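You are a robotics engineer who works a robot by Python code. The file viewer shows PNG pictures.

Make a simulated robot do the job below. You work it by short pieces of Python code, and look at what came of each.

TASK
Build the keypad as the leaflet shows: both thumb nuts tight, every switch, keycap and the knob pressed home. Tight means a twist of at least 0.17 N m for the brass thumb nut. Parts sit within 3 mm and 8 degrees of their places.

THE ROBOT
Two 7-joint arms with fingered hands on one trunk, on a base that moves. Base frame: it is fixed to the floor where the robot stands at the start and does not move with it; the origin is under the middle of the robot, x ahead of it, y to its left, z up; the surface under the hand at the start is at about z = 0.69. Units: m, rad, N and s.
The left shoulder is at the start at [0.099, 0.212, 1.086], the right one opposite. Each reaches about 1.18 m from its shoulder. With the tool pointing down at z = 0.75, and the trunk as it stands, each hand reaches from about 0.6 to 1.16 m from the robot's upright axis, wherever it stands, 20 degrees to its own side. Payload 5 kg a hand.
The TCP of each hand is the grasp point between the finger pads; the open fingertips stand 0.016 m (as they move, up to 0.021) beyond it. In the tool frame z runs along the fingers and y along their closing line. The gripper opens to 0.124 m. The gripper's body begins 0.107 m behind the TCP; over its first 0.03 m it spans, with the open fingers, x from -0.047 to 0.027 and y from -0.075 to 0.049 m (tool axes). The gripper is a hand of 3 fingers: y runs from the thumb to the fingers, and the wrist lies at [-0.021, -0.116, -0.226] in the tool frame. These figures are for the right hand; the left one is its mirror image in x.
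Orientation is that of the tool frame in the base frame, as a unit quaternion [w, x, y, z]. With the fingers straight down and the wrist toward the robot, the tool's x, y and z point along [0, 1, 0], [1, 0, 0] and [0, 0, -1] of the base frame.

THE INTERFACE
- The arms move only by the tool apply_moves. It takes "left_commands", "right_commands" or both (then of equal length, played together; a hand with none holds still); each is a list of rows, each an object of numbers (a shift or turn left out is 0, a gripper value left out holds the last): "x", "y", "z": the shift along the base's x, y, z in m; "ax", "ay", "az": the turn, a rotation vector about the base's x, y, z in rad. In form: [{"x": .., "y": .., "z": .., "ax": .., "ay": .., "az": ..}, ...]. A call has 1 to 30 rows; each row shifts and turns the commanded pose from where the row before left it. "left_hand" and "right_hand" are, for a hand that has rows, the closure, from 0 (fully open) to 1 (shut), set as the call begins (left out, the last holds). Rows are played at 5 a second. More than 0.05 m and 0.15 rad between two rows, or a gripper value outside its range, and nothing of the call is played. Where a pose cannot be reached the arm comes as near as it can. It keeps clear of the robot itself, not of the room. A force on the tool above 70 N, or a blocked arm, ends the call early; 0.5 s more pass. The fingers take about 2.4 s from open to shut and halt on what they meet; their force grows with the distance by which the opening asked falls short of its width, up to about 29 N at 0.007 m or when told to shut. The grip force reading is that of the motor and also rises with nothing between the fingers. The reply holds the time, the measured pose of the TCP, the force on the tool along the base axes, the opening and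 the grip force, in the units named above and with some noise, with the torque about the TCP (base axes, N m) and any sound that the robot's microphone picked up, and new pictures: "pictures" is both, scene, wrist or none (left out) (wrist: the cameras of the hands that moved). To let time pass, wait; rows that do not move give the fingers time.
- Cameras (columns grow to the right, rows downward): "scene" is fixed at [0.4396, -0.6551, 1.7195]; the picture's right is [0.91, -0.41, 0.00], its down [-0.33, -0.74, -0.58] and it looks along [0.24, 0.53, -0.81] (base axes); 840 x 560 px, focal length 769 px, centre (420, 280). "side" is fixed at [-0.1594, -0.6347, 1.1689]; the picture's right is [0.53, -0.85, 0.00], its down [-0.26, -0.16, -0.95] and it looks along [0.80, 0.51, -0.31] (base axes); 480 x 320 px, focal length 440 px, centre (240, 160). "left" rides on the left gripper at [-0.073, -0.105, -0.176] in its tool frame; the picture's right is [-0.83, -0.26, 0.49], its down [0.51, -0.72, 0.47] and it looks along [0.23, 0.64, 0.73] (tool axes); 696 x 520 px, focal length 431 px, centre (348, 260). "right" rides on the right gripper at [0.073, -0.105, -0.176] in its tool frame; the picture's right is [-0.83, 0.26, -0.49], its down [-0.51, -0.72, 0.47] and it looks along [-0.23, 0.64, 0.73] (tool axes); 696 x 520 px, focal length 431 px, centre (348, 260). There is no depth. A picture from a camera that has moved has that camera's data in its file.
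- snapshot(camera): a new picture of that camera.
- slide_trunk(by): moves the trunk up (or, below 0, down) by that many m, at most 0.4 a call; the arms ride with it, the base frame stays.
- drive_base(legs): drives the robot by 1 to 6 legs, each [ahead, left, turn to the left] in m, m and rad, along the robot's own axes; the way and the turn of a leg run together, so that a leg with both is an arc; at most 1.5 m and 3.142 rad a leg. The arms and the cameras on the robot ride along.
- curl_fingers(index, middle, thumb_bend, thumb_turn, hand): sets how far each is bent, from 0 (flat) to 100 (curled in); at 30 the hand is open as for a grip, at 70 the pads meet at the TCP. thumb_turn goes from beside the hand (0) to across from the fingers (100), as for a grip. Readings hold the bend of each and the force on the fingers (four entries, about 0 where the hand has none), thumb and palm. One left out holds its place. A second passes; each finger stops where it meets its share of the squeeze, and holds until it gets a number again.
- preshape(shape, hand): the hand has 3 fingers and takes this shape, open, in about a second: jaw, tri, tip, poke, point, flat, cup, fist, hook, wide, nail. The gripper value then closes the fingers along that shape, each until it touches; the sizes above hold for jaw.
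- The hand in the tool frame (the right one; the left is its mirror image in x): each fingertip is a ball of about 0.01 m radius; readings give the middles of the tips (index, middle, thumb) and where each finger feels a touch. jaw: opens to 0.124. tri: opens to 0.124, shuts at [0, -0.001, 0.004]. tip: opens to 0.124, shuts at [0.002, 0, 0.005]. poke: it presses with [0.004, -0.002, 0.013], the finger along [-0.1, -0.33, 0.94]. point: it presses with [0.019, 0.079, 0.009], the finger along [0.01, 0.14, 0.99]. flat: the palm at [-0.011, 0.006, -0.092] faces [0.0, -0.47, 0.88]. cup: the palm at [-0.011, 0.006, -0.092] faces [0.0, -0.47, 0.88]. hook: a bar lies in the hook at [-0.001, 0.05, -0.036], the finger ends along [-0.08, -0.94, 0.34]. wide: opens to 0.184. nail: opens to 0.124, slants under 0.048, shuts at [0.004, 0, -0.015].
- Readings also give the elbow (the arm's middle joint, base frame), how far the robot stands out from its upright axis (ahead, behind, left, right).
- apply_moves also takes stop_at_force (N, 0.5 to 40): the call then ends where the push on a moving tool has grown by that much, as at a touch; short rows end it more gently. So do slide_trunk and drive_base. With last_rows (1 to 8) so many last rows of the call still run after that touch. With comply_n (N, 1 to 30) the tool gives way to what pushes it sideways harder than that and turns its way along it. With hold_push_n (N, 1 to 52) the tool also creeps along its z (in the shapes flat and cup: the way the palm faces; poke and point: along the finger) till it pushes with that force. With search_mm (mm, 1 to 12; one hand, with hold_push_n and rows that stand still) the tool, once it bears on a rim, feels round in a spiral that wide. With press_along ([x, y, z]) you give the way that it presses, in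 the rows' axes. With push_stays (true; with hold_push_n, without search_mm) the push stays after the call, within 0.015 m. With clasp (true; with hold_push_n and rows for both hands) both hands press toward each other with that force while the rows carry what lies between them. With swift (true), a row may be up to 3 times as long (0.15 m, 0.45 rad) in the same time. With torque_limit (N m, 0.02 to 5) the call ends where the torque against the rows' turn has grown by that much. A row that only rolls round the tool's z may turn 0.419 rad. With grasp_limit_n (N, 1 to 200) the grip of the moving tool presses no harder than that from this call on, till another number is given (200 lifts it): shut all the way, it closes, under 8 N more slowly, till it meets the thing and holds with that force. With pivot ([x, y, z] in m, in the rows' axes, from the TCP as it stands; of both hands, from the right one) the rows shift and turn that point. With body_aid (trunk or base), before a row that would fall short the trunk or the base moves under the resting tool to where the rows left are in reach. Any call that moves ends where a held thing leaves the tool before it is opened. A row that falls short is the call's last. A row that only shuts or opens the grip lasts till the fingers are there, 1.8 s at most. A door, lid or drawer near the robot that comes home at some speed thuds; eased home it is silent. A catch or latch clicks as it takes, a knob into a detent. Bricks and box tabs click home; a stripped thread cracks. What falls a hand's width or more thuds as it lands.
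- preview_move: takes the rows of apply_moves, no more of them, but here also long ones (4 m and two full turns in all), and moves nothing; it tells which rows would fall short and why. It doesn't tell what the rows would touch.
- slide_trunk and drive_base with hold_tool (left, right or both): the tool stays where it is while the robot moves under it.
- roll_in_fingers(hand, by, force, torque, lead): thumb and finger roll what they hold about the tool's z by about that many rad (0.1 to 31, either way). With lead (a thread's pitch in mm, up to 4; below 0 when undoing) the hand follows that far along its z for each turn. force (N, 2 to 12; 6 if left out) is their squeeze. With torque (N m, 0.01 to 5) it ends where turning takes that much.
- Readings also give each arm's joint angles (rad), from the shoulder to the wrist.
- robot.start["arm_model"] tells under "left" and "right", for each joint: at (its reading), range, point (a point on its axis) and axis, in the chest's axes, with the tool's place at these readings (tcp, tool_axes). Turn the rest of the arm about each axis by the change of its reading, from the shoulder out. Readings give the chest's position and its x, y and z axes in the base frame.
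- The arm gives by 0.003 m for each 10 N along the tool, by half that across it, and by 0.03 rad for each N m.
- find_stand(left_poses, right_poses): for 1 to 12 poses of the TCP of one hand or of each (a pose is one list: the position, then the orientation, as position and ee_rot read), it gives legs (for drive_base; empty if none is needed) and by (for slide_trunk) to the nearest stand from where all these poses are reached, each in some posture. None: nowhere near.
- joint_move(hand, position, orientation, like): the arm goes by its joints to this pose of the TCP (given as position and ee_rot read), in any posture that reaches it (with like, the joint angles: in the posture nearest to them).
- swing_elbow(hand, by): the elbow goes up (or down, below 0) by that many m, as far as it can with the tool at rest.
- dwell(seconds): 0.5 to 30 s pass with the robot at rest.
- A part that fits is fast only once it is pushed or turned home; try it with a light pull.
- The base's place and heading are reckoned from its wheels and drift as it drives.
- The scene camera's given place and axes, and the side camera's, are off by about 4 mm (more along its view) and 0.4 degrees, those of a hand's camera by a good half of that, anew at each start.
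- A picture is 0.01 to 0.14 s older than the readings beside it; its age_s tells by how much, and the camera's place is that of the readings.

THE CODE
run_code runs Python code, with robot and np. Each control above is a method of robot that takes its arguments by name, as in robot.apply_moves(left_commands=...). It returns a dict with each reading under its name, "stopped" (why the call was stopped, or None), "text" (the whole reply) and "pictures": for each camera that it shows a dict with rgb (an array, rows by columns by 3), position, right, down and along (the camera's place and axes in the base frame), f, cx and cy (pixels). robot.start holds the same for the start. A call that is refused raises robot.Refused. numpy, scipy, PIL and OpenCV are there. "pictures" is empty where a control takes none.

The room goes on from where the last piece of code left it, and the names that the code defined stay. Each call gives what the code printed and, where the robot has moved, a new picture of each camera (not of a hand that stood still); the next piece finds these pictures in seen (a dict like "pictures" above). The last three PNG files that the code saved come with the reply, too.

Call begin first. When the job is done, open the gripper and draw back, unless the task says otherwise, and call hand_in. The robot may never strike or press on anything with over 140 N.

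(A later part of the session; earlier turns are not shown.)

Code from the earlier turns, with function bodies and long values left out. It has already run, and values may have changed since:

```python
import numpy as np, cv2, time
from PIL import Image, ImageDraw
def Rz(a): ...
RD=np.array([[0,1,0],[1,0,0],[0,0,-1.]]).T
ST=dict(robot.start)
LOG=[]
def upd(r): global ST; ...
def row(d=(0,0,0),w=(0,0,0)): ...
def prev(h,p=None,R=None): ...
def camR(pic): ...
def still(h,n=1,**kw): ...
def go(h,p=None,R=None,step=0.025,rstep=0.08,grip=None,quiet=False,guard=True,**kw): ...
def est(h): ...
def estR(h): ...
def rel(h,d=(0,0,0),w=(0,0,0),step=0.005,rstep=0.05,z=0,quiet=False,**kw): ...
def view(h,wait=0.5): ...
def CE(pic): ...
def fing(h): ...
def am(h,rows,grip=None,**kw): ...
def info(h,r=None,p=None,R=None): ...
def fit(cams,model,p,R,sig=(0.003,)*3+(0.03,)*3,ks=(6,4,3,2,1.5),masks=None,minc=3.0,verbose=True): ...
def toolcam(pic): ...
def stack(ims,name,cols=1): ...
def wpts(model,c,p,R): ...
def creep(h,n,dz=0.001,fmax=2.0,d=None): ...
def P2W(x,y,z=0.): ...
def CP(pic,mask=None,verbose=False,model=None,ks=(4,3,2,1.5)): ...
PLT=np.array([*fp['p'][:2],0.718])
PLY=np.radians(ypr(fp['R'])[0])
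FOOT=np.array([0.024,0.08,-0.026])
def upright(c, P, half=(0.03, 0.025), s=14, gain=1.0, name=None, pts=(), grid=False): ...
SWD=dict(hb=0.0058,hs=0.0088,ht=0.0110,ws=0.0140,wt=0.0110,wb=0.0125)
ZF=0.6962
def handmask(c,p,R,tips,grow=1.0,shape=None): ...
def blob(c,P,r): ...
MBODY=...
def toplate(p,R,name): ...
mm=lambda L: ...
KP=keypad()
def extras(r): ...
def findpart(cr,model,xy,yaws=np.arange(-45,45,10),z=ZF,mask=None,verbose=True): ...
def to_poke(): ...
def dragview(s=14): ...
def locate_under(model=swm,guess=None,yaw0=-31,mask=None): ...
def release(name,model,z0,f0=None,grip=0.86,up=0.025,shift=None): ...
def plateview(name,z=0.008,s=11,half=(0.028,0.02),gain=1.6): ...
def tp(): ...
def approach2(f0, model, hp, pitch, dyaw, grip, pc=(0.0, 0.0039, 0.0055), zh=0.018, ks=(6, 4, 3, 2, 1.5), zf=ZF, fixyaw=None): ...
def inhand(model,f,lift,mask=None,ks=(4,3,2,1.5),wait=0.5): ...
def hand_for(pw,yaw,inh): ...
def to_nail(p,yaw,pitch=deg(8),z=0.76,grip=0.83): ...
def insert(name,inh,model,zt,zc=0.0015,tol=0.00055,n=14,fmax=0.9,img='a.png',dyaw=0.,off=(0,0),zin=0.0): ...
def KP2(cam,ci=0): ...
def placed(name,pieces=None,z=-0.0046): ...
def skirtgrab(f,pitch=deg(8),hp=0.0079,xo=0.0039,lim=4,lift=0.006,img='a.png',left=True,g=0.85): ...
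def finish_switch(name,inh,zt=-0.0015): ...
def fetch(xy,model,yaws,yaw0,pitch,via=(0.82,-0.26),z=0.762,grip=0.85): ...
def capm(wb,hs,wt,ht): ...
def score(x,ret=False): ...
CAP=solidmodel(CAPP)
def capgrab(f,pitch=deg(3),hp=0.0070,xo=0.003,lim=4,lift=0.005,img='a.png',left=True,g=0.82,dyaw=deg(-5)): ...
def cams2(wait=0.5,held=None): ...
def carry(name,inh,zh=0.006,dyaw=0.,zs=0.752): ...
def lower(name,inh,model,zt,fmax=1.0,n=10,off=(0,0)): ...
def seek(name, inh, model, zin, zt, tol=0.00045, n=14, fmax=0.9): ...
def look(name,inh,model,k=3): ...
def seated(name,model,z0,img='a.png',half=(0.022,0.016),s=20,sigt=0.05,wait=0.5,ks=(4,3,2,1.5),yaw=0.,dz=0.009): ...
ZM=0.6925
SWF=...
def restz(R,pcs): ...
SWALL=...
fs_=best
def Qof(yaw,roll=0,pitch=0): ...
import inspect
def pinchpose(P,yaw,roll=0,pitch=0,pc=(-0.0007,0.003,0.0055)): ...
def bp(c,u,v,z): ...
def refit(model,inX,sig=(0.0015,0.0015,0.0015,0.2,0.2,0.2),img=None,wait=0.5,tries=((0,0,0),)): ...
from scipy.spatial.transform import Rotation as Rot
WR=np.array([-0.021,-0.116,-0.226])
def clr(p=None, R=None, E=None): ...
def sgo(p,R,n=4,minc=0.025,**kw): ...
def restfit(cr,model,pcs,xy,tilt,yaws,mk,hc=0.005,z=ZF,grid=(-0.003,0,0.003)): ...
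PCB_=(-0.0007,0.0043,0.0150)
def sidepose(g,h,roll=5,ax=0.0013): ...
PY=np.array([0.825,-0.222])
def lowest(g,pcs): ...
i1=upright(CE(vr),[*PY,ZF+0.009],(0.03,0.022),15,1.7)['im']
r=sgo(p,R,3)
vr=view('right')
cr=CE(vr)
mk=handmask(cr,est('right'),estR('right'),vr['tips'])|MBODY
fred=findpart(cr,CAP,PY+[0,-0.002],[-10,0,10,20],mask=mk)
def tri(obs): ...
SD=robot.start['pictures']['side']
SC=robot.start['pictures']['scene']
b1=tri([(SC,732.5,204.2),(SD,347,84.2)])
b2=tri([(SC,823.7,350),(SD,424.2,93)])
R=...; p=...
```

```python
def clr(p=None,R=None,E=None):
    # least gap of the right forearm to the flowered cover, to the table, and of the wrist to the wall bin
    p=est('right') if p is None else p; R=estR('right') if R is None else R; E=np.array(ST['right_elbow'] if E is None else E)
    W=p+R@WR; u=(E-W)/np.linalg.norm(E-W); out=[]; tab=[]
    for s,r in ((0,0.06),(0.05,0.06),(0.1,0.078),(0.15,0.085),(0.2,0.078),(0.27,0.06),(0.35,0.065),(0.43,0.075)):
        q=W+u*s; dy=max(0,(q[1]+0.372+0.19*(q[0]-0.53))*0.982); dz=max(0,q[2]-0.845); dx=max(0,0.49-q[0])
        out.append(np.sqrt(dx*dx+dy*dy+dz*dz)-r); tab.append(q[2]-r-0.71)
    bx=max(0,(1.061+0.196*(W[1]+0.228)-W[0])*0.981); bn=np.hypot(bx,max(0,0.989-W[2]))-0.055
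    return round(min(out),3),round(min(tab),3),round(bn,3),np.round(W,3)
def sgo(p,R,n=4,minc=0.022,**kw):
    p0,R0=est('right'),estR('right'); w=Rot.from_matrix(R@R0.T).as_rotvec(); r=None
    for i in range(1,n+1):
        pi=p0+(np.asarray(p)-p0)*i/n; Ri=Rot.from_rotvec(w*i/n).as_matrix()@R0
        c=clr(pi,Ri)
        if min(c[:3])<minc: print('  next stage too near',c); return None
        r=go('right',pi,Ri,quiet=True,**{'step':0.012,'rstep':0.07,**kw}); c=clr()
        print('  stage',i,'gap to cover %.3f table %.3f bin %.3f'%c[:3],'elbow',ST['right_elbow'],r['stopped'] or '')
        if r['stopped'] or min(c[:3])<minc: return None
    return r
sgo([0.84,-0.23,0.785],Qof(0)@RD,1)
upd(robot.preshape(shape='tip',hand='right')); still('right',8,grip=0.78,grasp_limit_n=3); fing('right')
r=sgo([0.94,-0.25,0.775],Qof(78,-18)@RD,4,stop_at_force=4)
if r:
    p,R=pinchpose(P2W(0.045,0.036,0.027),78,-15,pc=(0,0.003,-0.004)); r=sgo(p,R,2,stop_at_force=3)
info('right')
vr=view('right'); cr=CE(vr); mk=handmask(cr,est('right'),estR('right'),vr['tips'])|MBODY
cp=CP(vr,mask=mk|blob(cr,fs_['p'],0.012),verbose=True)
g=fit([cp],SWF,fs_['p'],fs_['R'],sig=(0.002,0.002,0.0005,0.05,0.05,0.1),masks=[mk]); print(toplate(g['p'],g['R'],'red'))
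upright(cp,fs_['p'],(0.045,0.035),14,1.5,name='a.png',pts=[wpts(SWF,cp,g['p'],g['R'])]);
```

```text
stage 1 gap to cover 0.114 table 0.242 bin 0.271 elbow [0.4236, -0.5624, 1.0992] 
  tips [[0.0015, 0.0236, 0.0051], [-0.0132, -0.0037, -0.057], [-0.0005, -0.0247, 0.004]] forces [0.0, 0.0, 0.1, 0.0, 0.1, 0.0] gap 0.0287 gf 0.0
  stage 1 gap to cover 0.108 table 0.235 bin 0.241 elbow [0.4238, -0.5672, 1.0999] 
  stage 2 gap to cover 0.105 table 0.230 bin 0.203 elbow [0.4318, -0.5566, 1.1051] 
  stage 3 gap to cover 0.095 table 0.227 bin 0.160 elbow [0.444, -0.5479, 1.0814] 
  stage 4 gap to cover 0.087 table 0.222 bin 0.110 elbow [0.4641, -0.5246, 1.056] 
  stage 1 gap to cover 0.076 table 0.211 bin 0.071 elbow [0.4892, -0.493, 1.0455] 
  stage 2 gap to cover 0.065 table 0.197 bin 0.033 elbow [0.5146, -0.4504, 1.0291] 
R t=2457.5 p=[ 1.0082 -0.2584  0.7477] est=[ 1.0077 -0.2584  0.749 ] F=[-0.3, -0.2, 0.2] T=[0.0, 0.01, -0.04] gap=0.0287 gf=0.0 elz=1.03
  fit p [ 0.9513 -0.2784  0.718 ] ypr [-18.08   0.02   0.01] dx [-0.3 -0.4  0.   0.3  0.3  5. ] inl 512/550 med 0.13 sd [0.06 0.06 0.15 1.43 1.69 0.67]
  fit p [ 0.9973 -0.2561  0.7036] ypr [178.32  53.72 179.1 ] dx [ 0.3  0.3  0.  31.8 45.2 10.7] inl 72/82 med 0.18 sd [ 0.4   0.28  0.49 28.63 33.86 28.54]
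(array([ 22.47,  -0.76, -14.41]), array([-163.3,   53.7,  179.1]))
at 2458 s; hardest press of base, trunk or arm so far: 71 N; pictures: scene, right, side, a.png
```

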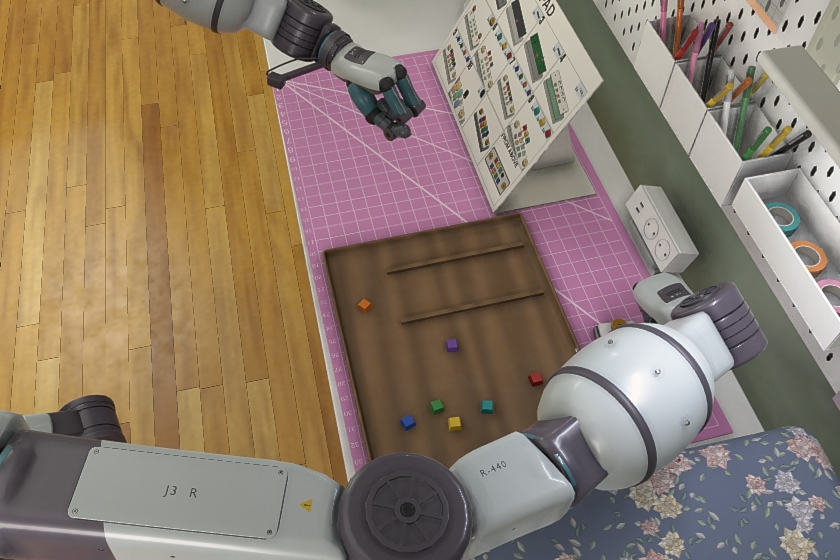

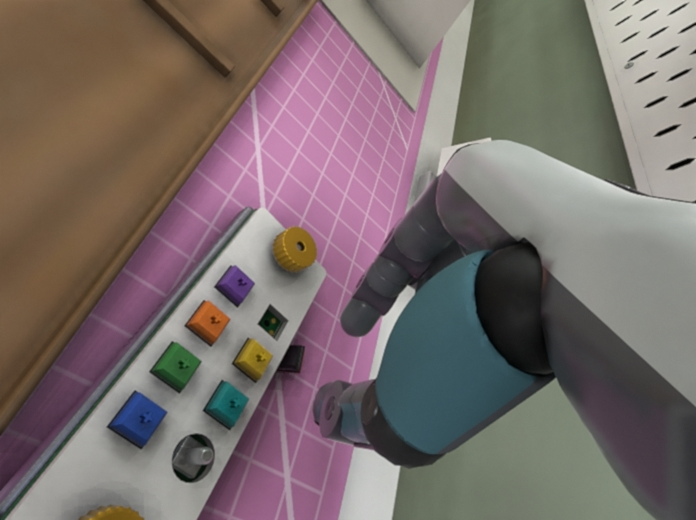

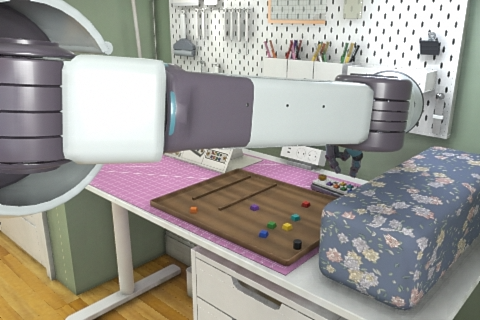

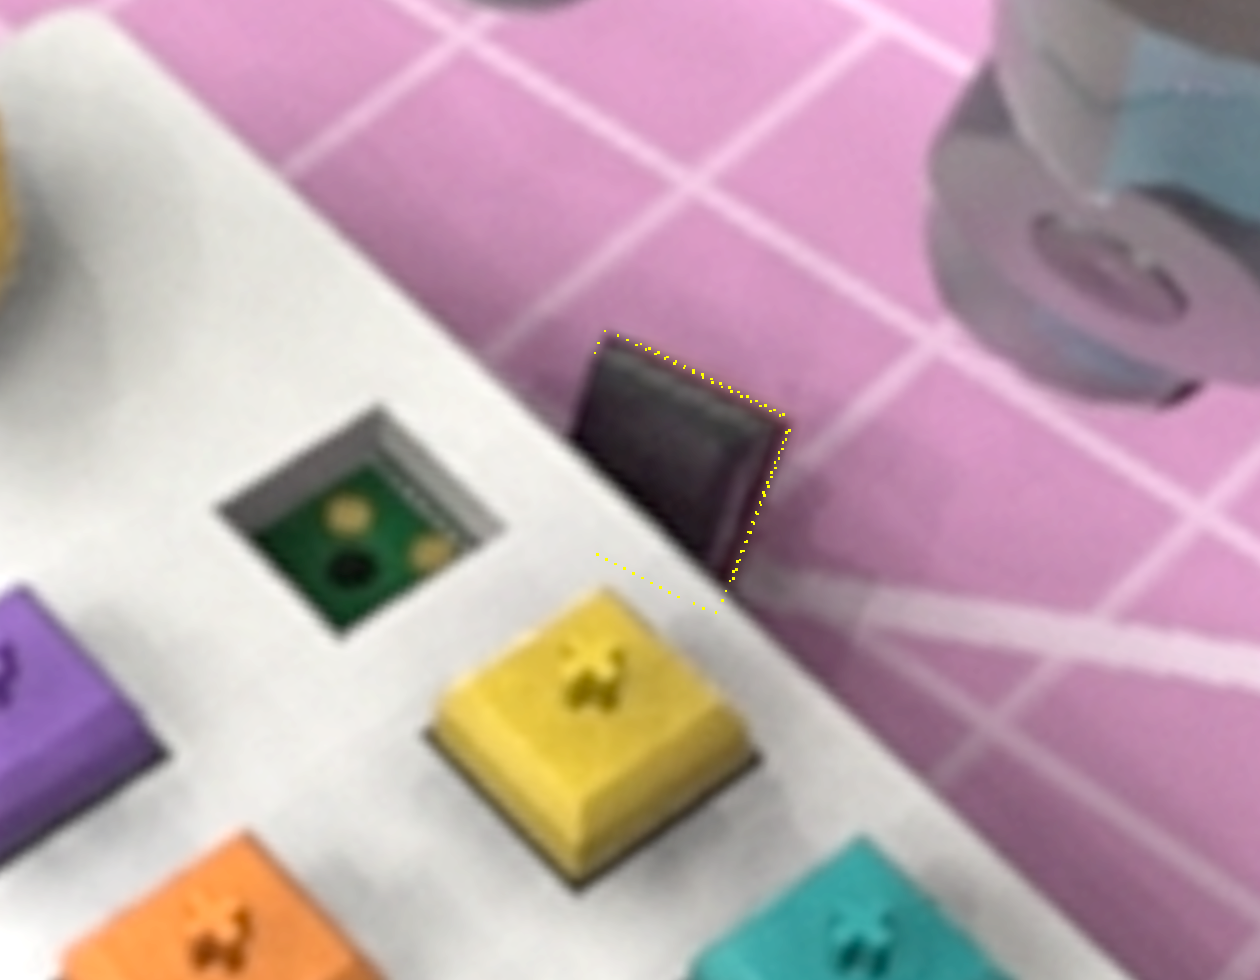

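```python
fsw=g; PCT=(-0.0004,0.0007,0.0047*-1)
def tp2(extra=None):
    vr=view('right'); c0=CE(vr); mk=handmask(c0,est('right'),estR('right'),vr['tips'])|MBODY
    c=CP(vr,mask=mk if extra is None else mk|blob(c0,extra,0.012)); ct=toolcam(vr); Rt=camR(c)@camR(ct).T
    return c['position']-Rt@ct['position'],Rt,c,mk,vr
off=np.zeros(3)
for h,ro in ((0.036,-12),(0.024,-8),(0.018,-6)):
    p,R=pinchpose(P2W(0.0445,0.0372,ZM+h-PLT[2]),74,ro,pc=PCT)
    r=sgo(p-off,R,1,minc=0.018,step=0.003,stop_at_force=1.5,grip=0.82)
    pt,Rt,c,mk,vr=tp2(fs_['p']); off=pt-est('right'); off[2]=0
    print('  offset',np.round(off*1000,1),'tips in plate',[np.round(Rz(PLY).T@(pt+Rt@t-PLT)*1000,1) for t in np.array(vr['tips'])[[0,2]]],'F',ST['right_mean force'],ST['right_finger forces'])
    if r is None: break
upright(c,fs_['p'],(0.05,0.04),12,1.6,name='a.png',pts=[wpts(SWF,c,fsw['p'],fsw['R'])]);
```

```text
stage 1 gap to cover 0.056 table 0.186 bin 0.036 elbow [0.5195, -0.4426, 1.0265] 
  offset [ 0.8 -1.4  0. ] tips in plate [array([43.1, 57.3,  8.5]), array([47.3, 14.5, 13.2])] F [-0.35, -0.42, 0.13] [0.1, 0.0, 0.1, 0.1, 0.0, 0.1]
  stage 1 gap to cover 0.049 table 0.176 bin 0.026 elbow [0.5272, -0.4196, 1.0177] 
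  offset [-0.6 -1.8  0. ] tips in plate [array([40.5, 57.5, -4.2]), array([45. , 14.7,  0.3])] F [-0.26, 0.02, -0.18] [0.0, 0.0, 0.0, 0.1, 0.0, 0.1]
  stage 1 gap to cover 0.045 table 0.170 bin 0.022 elbow [0.5353, -0.4011, 1.0108] 
  offset [-0.5 -1.5  0. ] tips in plate [array([ 41.3,  58.8, -10.6]), array([46. , 16. , -6.4])] F [0.11, 0.06, -0.11] [0.1, 0.1, 0.0, 0.0, 0.0, 0.0]
at 2464 s; hardest press of base, trunk or arm so far: 71 N; pictures: scene, right, side, a.png
```

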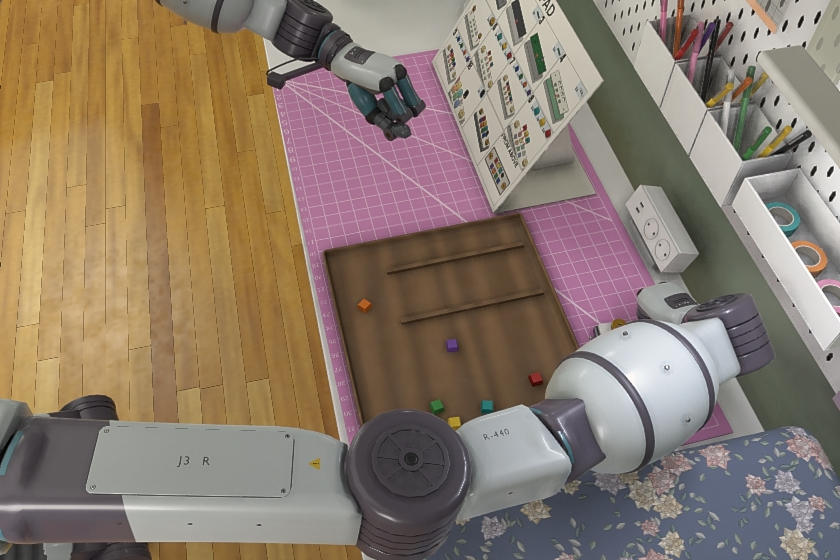

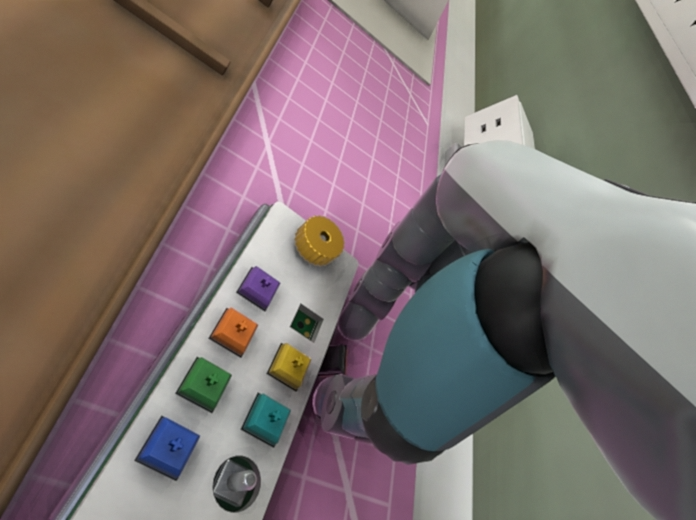

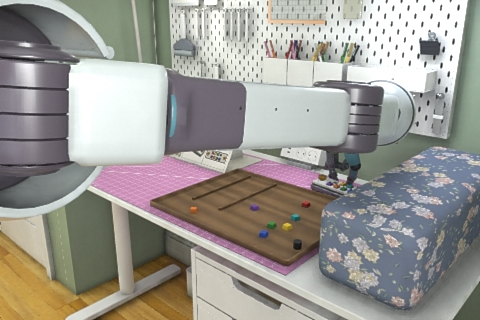

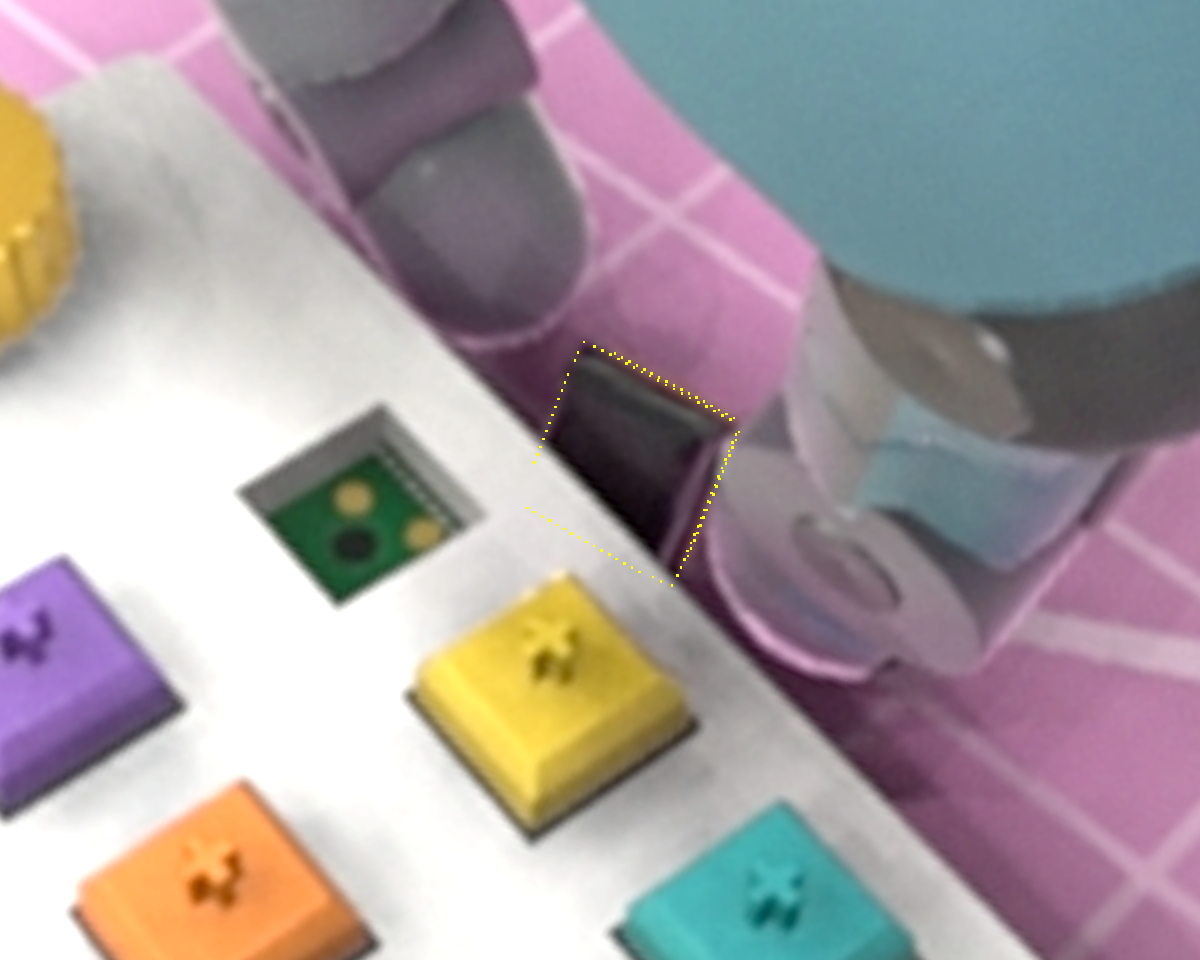

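```python
fing('right')
p,R=pinchpose(P2W(0.0448,0.0372,ZM+0.0165-PLT[2]),74,-6,3.5,pc=PCT)
r=sgo(p-off,R,1,minc=0.018,step=0.002,stop_at_force=1.5)
F=creep('right',3,dz=0.001,fmax=0.6)
pt,Rt,c,mk,vr=tp2(fs_['p']); fing('right'); print(clr())
print('tips in plate',[np.round(Rz(PLY).T@(pt+Rt@t-PLT)*1000+[0,0,25.5],1) for t in np.array(vr['tips'])[[0,2]]],'F',ST['right_mean force'])
upright(c,fs_['p'],(0.05,0.04),12,1.6,name='a.png',pts=[wpts(SWF,c,fsw['p'],fsw['R'])]);
```

```text
tips [[0.0029, 0.0209, 0.0061], [-0.0132, -0.0037, -0.057], [-0.0006, -0.022, 0.0021]] forces [0.1, 0.1, 0.0, 0.0, 0.0, 0.0] gap 0.0213 gf 0.0
  stage 1 gap to cover 0.033 table 0.161 bin 0.028 elbow [0.5323, -0.407, 1.0024] 
   z=0.7128 F [-0.14  0.4  -0.54] gap 0.0213 []
   z=0.7118 F [-0.3  -0.2  -0.44] gap 0.0213 []
   z=0.7108 F [-0.06  0.03 -0.37] gap 0.0213 []
  tips [[0.0029, 0.0209, 0.0061], [-0.0132, -0.0037, -0.057], [-0.0006, -0.022, 0.0021]] forces [0.2, 0.0, 0.1, 0.0, 0.1, 0.1] gap 0.0213 gf 0.1
(np.float64(0.031), np.float64(0.159), np.float64(0.03), array([ 0.969, -0.379,  0.931]))
tips in plate [array([42.6, 58.6, 12.9]), array([47.2, 15.6, 14.7])] F [-0.09, 0.06, 0.15]
at 2469 s; hardest press of base, trunk or arm so far: 71 N; pictures: scene, right, side, a.png
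```

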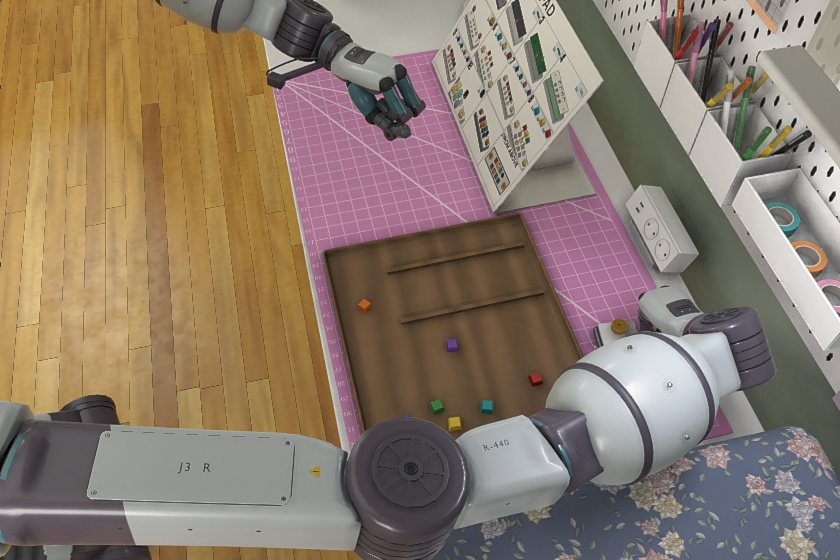

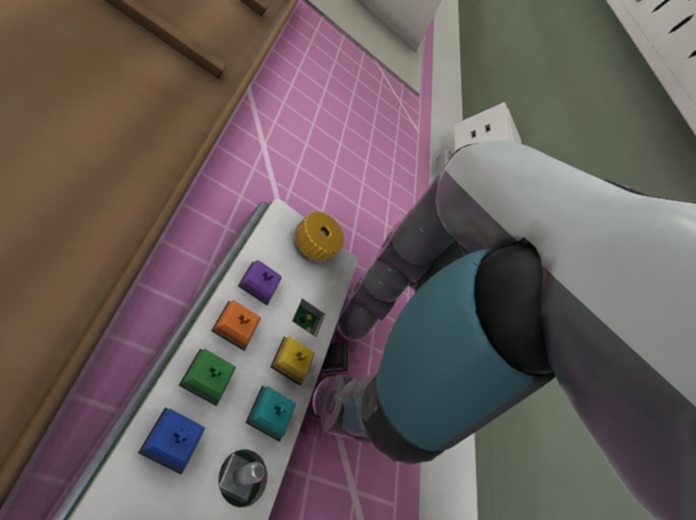

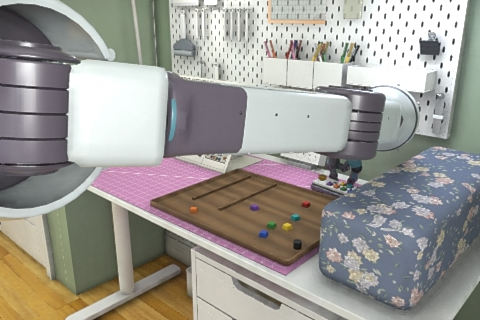

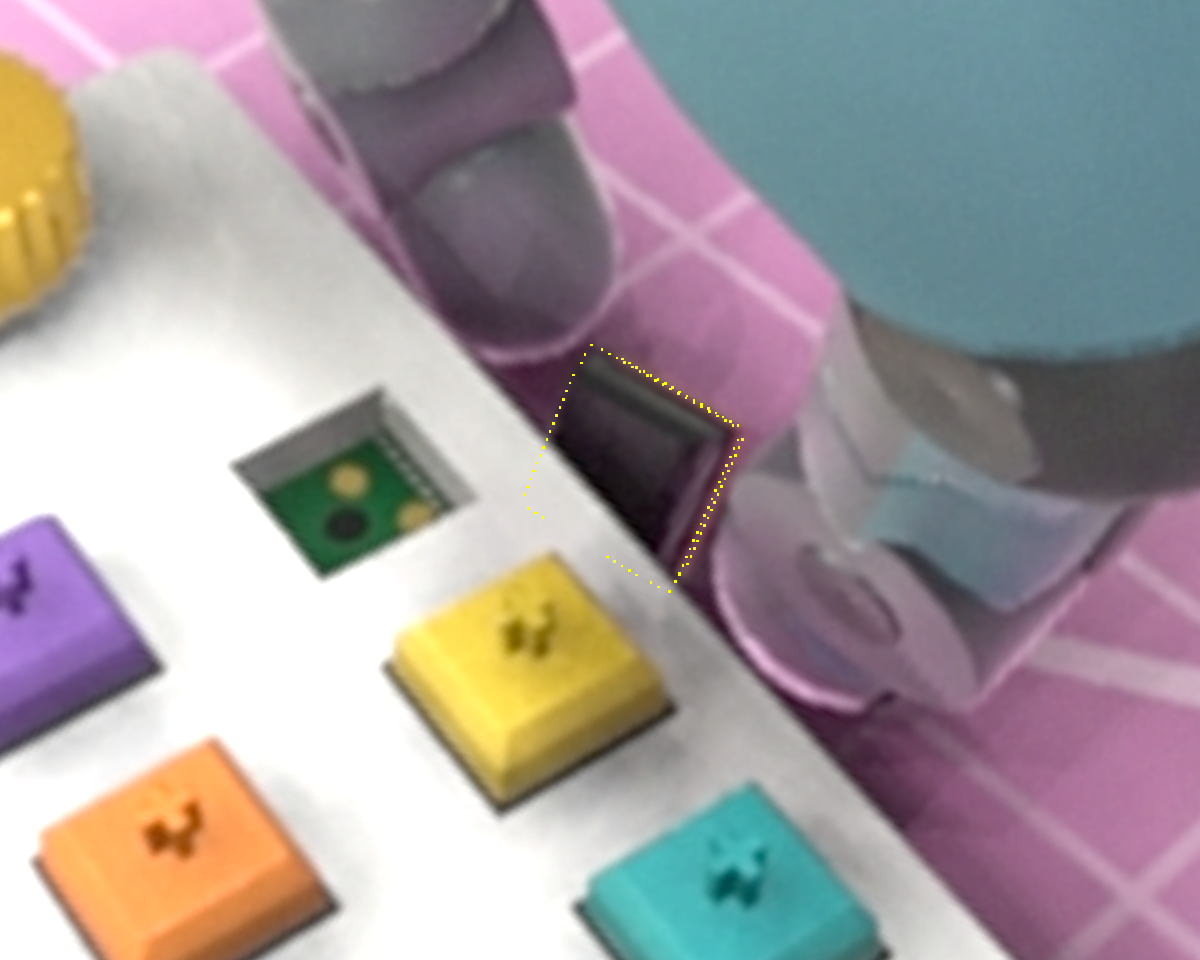

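```python
r=rel('right',Rz(PLY)@np.array([-0.0012,0,0]),step=0.0012,quiet=True)
F=creep('right',3,dz=0.0009,fmax=0.5)
pt,Rt,c,mk,vr=tp2(fs_['p']); fing('right')
print('tips in plate',[np.round(Rz(PLY).T@(pt+Rt@t-PLT)*1000+[0,0,25.5],1) for t in np.array(vr['tips'])[[0,2]]],'F',ST['right_mean force'])
i1=upright(c,fsw['p'],(0.03,0.022),15,1.8)['im']
if max(ST['right_finger forces'])<1.5:
    r=still('right',8,grip=1.0,grasp_limit_n=3); info('right',r); fing('right')
    pt,Rt,c,mk,vr=tp2(fs_['p']); i2=upright(c,fsw['p'],(0.03,0.022),15,1.8)['im']; ims=[i1,i2]
    Qh=Rt@RD.T; inS=dict(p=Qh.T@(fsw['p']-pt),R=Qh.T@fsw['R'])
    if min(ST['right_finger forces'][0],ST['right_finger forces'][4])>1.2 and ST['right_finger_gap']>0.007:
        rel('right',Rz(PLY)@np.array([0.003,0,0.006]),step=0.002,quiet=True); fing('right')
        inS=refit(SWF,inS,tries=((0,0,0),(0,0,-0.2))); ims+=inS['ims']
    stack(ims,'a.png',2)
```

```text
z=0.7098 F [-0.17  0.39  1.51] gap 0.0189 []
  tips [[0.0029, 0.0209, 0.0061], [-0.0132, -0.0037, -0.057], [0.0, -0.022, 0.0038]] forces [0.0, 0.0, 0.0, 0.0, 2.2, 0.0] gap 0.019 gf 0.1
tips in plate [array([40.7, 58.7, 12.9]), array([45. , 15.9, 13.1])] F [-0.66, 0.39, 2.11]
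at 2471 s; hardest press of base, trunk or arm so far: 71 N; pictures: scene, side
```

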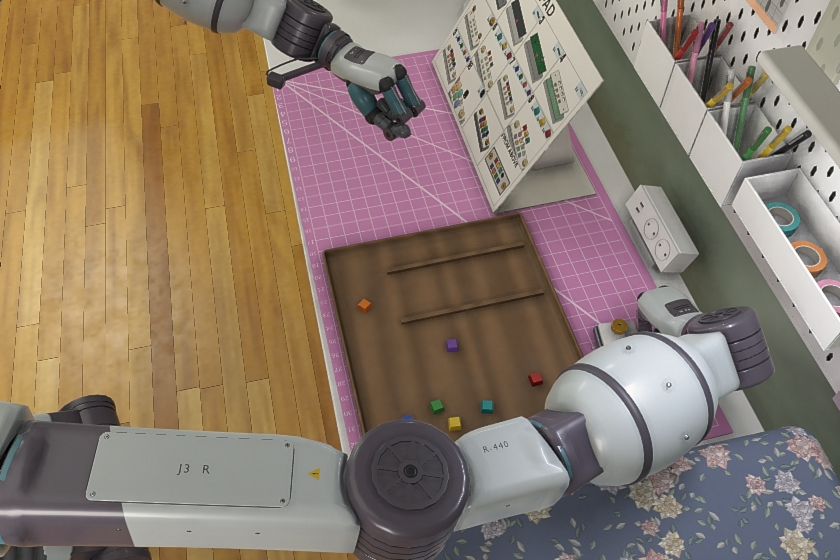

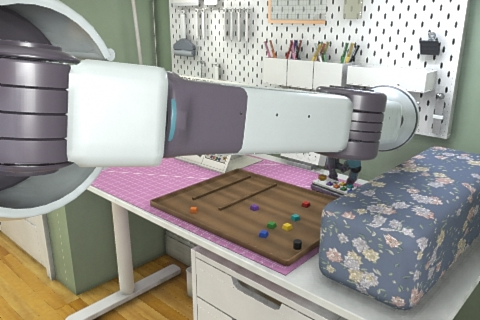

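```python
print(LOG[-1]['text'].split('right_touch')[1][:70] if 'right_touch' in LOG[-1]['text'] else None)
for i in range(3):
    r=am('right',[row((0,0,0.0007)),row(),row(),row()]); print(ST['right_mean force'],ST['right_finger forces'])
    if max(ST['right_finger forces'])<0.6: break
pt,Rt,c,mk,vr=tp2(fs_['p']); fing('right')
print('tips in plate',[np.round(Rz(PLY).T@(pt+Rt@t-PLT)*1000+[0,0,25.5],1) for t in np.array(vr['tips'])[[0,2]]],'F',ST['right_mean force'])
i1=upright(c,fsw['p'],(0.03,0.022),15,1.8)['im']; ims=[i1]
if max(ST['right_finger forces'])<1.0:
    r=still('right',8,grip=1.0,grasp_limit_n=3); info('right',r); fing('right')
    pt,Rt,c,mk,vr=tp2(fs_['p']); i2=upright(c,fsw['p'],(0.03,0.022),15,1.8)['im']; ims=[i1,i2]
    Qh=Rt@RD.T; inS=dict(p=Qh.T@(fsw['p']-pt),R=Qh.T@fsw['R'])
    if min(ST['right_finger forces'][0],ST['right_finger forces'][4])>1.2 and ST['right_finger_gap']>0.007:
        rel('right',Rz(PLY)@np.array([0.003,0,0.006]),step=0.002,quiet=True); fing('right')
        inS=refit(SWF,inS,tries=((0,0,0),(0,0,-0.2))); ims+=inS['ims']
stack(ims,'a.png',2)
```

```text
: [-, -, [0.0056, -0.0261, 0.0166]]
right_joint angles: [2.032, 0.501,
[0.01, 0.35, 0.26] [0.1, 0.0, 0.0, 0.0, 0.1, 0.0]
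  tips [[0.0029, 0.0209, 0.0061], [-0.0132, -0.0037, -0.057], [0.0, -0.022, 0.0038]] forces [0.0, 0.0, 0.0, 0.1, 0.1, 0.0] gap 0.0197 gf 0.0
tips in plate [array([40.6, 57.7, 13. ]), array([44.8, 14.9, 13.1])] F [-0.19, -0.09, -0.05]
R t=2475.5 p=[ 1.0049 -0.2551  0.7116] est=[ 1.0049 -0.2548  0.7107] F=[-0.7, -0.3, 0.6] T=[0.02, -0.02, -0.04] gap=0.0097 gf=2.7 elz=1.00 |left_mean force: [0.14, 0.02, -0.09] |right_mean force: [0.14, -0.02, 0.53] |right_touch: [[0.0022, 0.0069, 0.0047], None, [0.0003, -0.0098, 0.0053]] |hardest press of base, trunk or arm so far: 71 N |stops so far: 1
  tips [[0.002, 0.0138, 0.0051], [-0.0128, -0.0044, -0.0625], [-0.0009, -0.0197, 0.0041]] forces [3.7, 0.0, 0.0, 0.0, 3.5, 0.0] gap 0.0097 gf 2.7
  tips [[0.002, 0.0138, 0.0051], [-0.0127, -0.0045, -0.0644], [0.0008, -0.0193, 0.004]] forces [3.2, 0.0, 0.1, 0.0, 3.3, 0.1] gap 0.0098 gf 3.0
  in hand [-0.8  8.6 -6.6] [ 103.    44.9 -177.9] axis [ 0.78 -0.06 -0.62] inl 43 60
at 2478 s; hardest press of base, trunk or arm so far: 71 N; pictures: scene, right, side, a.png
```

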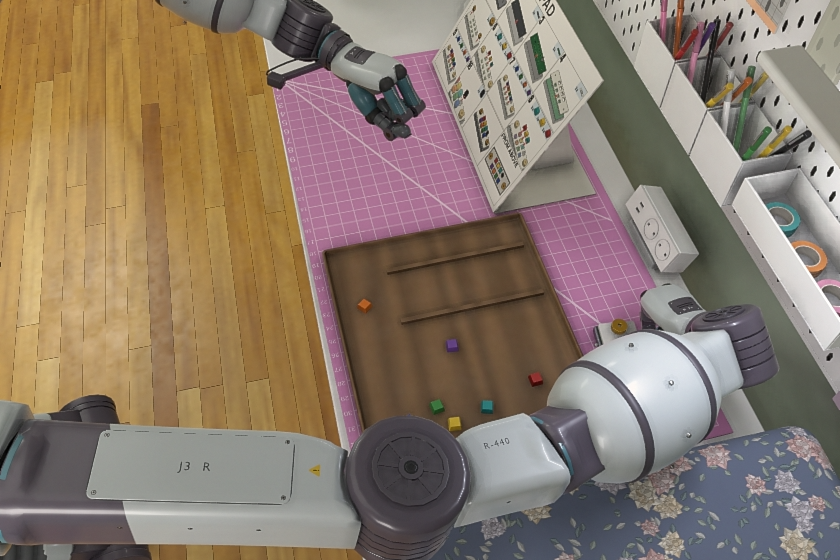

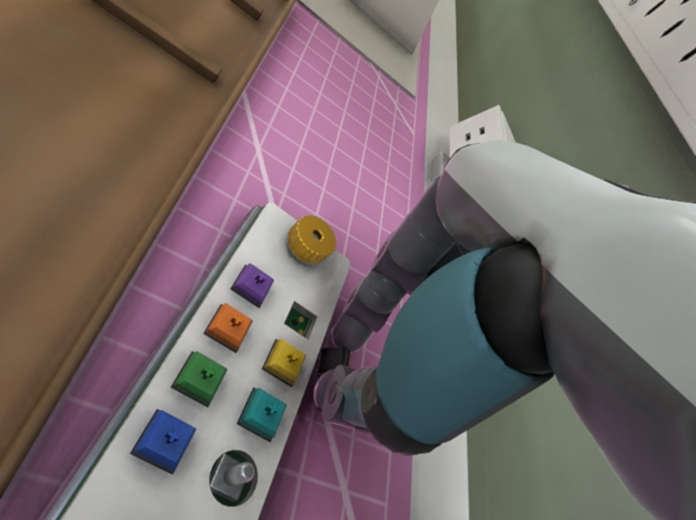

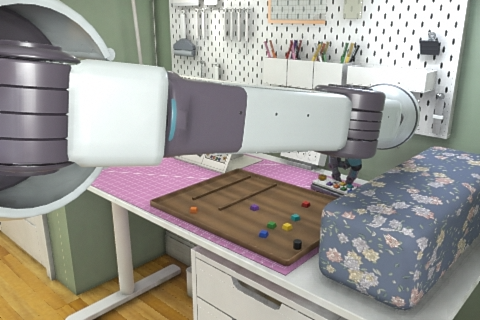

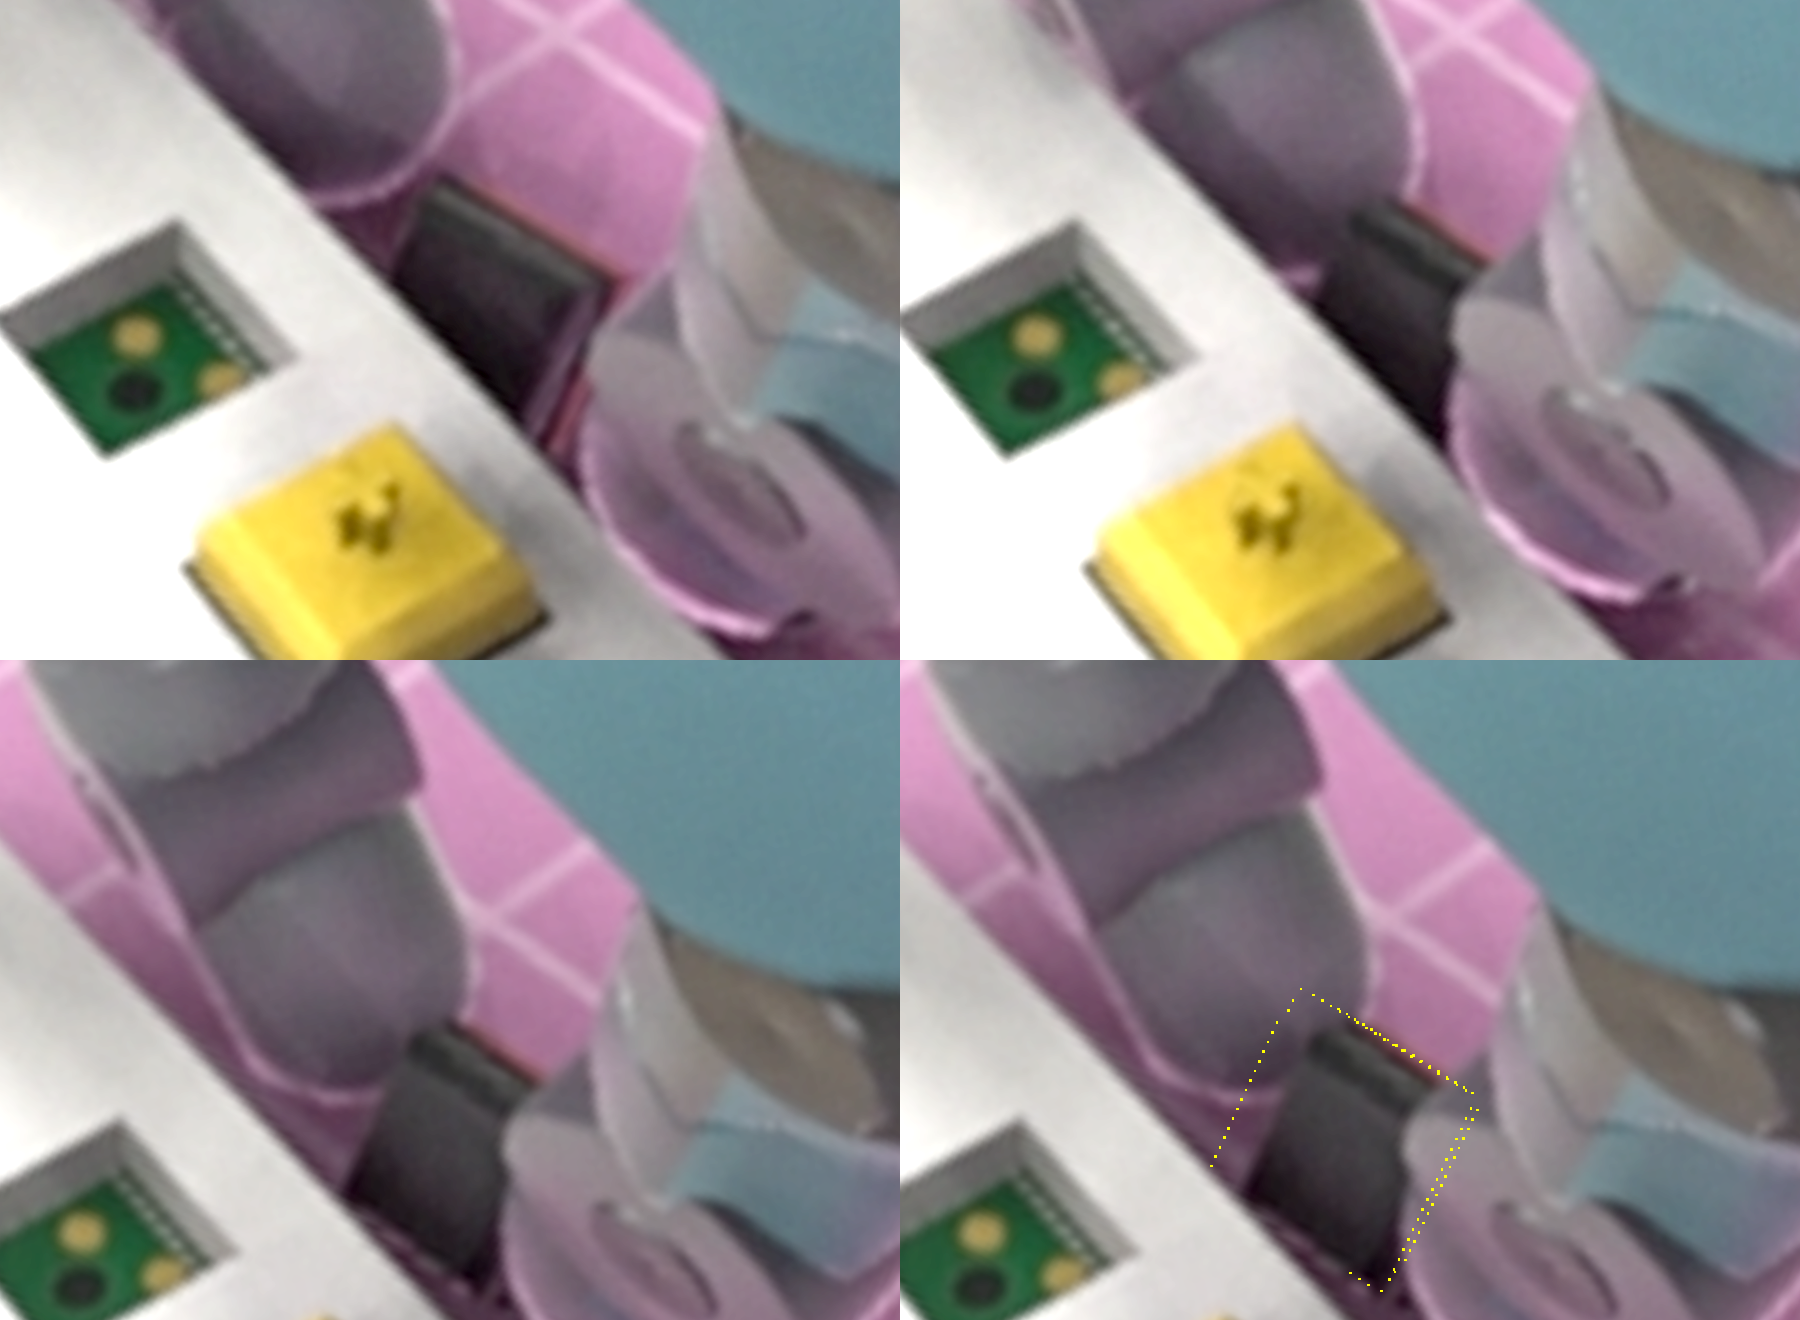

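```python
def held_ok(g0,tol=0.003):
    ok=abs(ST['right_finger_gap']-g0)<tol and min(ST['right_finger forces'][0],ST['right_finger forces'][4])>1
    print('   gap',ST['right_finger_gap'],ST['right_finger forces'][0],ST['right_finger forces'][4],'held' if ok else 'LOST?'); return ok
g0=ST['right_finger_gap']; PS=np.array([0.825,-0.172])
way=[(P2W(0.052,0.040,0.004),74,-14,1),(P2W(0.052,0.07,0.03),74,-22,1),([0.97,-0.145,0.75],60,-22,1),([0.90,-0.155,0.75],30,-15,1),([*PS,ZF+0.04],0,-15,1)]
for P,ya,ro,n in way:
    p,R=pinchpose(P,ya,ro,0,pc=PCT); r=sgo(p,R,n,stop_at_force=4,step=0.012)
    if r is None or not held_ok(g0): break
inS=refit(SWF,inS,tries=((0,0,0),(0.2,0,0),(-0.2,0,0),(0,0,-0.15)),img='a.png')
```

```text
stage 1 gap to cover 0.051 table 0.179 bin 0.038 elbow [0.5196, -0.4361, 1.0233] 
   gap 0.0098 3.2 3.2 held
  stage 1 gap to cover 0.073 table 0.197 bin 0.060 elbow [0.5119, -0.4529, 1.0382] 
   gap 0.0097 3.1 3.1 held
  stage 1 gap to cover 0.120 table 0.201 bin 0.151 elbow [0.5123, -0.4581, 1.1031] 
   gap 0.009 3.2 3.2 held
  stage 1 gap to cover 0.134 table 0.210 bin 0.230 elbow [0.4956, -0.4843, 1.1275] 
   gap 0.009 3.2 3.3 held
  stage 1 gap to cover 0.133 table 0.195 bin 0.309 elbow [0.4911, -0.4865, 1.1178] 
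   gap 0.0089 3.2 3.2 held
  in hand [-2.5  6.8 -7.3] [ 109.    44.4 -165.2] axis [-0.02 -0.88 -0.48] inl 54 55
at 2494 s; hardest press of base, trunk or arm so far: 71 N; pictures: scene, right, side, a.png
```

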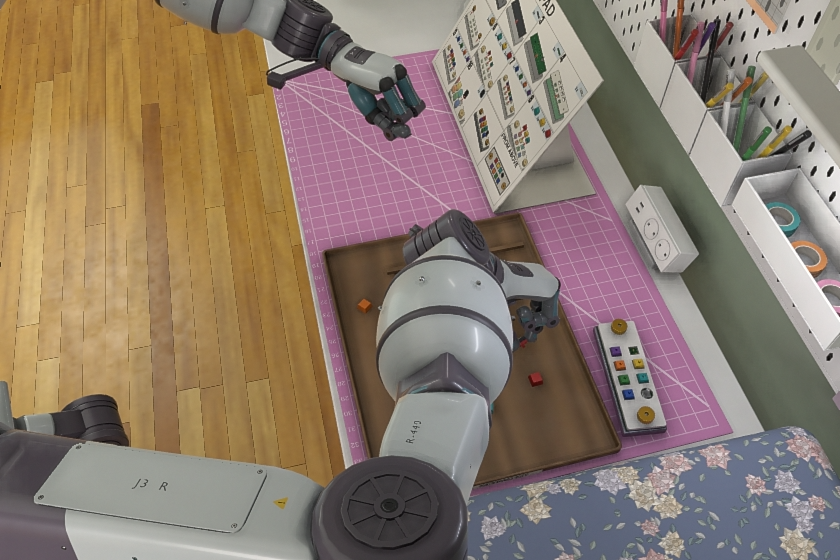

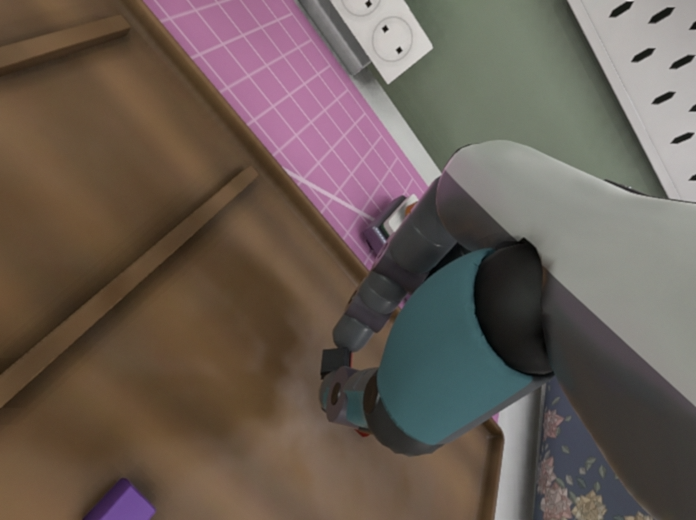

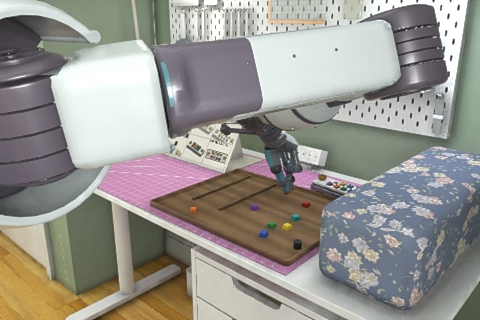

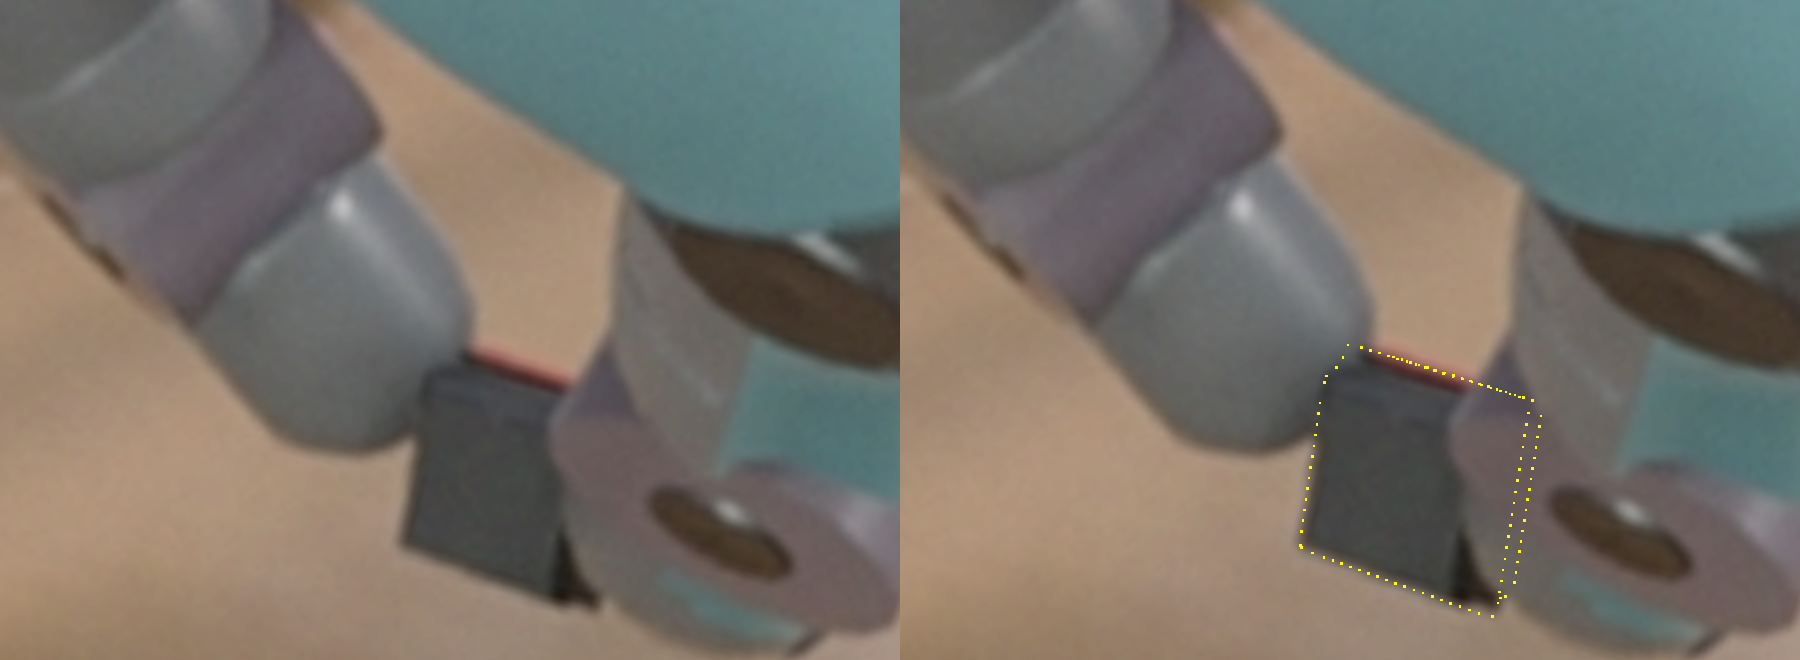

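```python
print(SWALL)
Qf=Qof(0,-62); pct=np.array(PCT)
r=sgo(np.array([*PS,ZF+0.032])-Qf@pct,Qf@RD,3,stop_at_force=3); ok=held_ok(g0)
inS=refit(SWF,inS,sig=(0.001,0.001,0.001,0.1,0.1,0.1)); lo=lowest(inS['g'],SWALL); print('over floor',lo,'tilt',np.degrees(np.arccos(inS['g']['R'][2,2]))); ims=inS['ims']
if r and ok and 0.008<lo<0.03:
    r=rel('right',(0,0,-(lo-0.003)),step=0.003,stop_at_force=1.5,quiet=True)
    if not r['stopped']: F=creep('right',4,dz=0.001,fmax=0.4)
    inS=refit(SWF,inS,sig=(0.001,0.001,0.001,0.1,0.1,0.1)); print('over floor',lowest(inS['g'],SWALL),'tilt',np.degrees(np.arccos(inS['g']['R'][2,2]))); ims=ims+inS['ims']
stack(ims,'a.png',2)
```

```text
[('k', [(0.0, 0.0112), (0.002, 0.0134), (0.005, 0.0134)], True), ('k', [(0.005, 0.0156), (0.0058, 0.0156)], True), ('c', [(0.0058, 0.014), (0.0088, 0.014), (0.011, 0.011)], True), ('c', [(0.011, 0.004), (0.015, 0.004)], False)]
  stage 1 gap to cover 0.160 table 0.173 bin 0.323 elbow [0.5264, -0.4305, 1.129] 
  stage 2 gap to cover 0.185 table 0.135 bin 0.339 elbow [0.5515, -0.3687, 1.1268] 
  stage 3 gap to cover 0.197 table 0.085 bin 0.360 elbow [0.5694, -0.3069, 1.1191] 
   gap 0.0092 3.3 3.2 held
  in hand [-2.3  7.  -7.3] [ 105.1   42.2 -167.5] axis [-0.04 -0.96  0.27] inl 48 53
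over floor 0.01734057279807666 tilt 74.4096394053877
   z=0.7155 F [-0.01 -0.32 -0.23] gap 0.0092 []
   z=0.7144 F [-0.03 -0.02  0.12] gap 0.0092 []
   z=0.7134 F [-0.02  0.08  0.56] gap 0.0093 []
  in hand [-2.2  7.2 -7.6] [ 104.6   46.2 -168.6] axis [-0.01 -0.94  0.33] inl 42 43
over floor 0.00042551946244762107 tilt 70.81481452102429
at 2503 s; hardest press of base, trunk or arm so far: 71 N; pictures: scene, right, side, a.png
```

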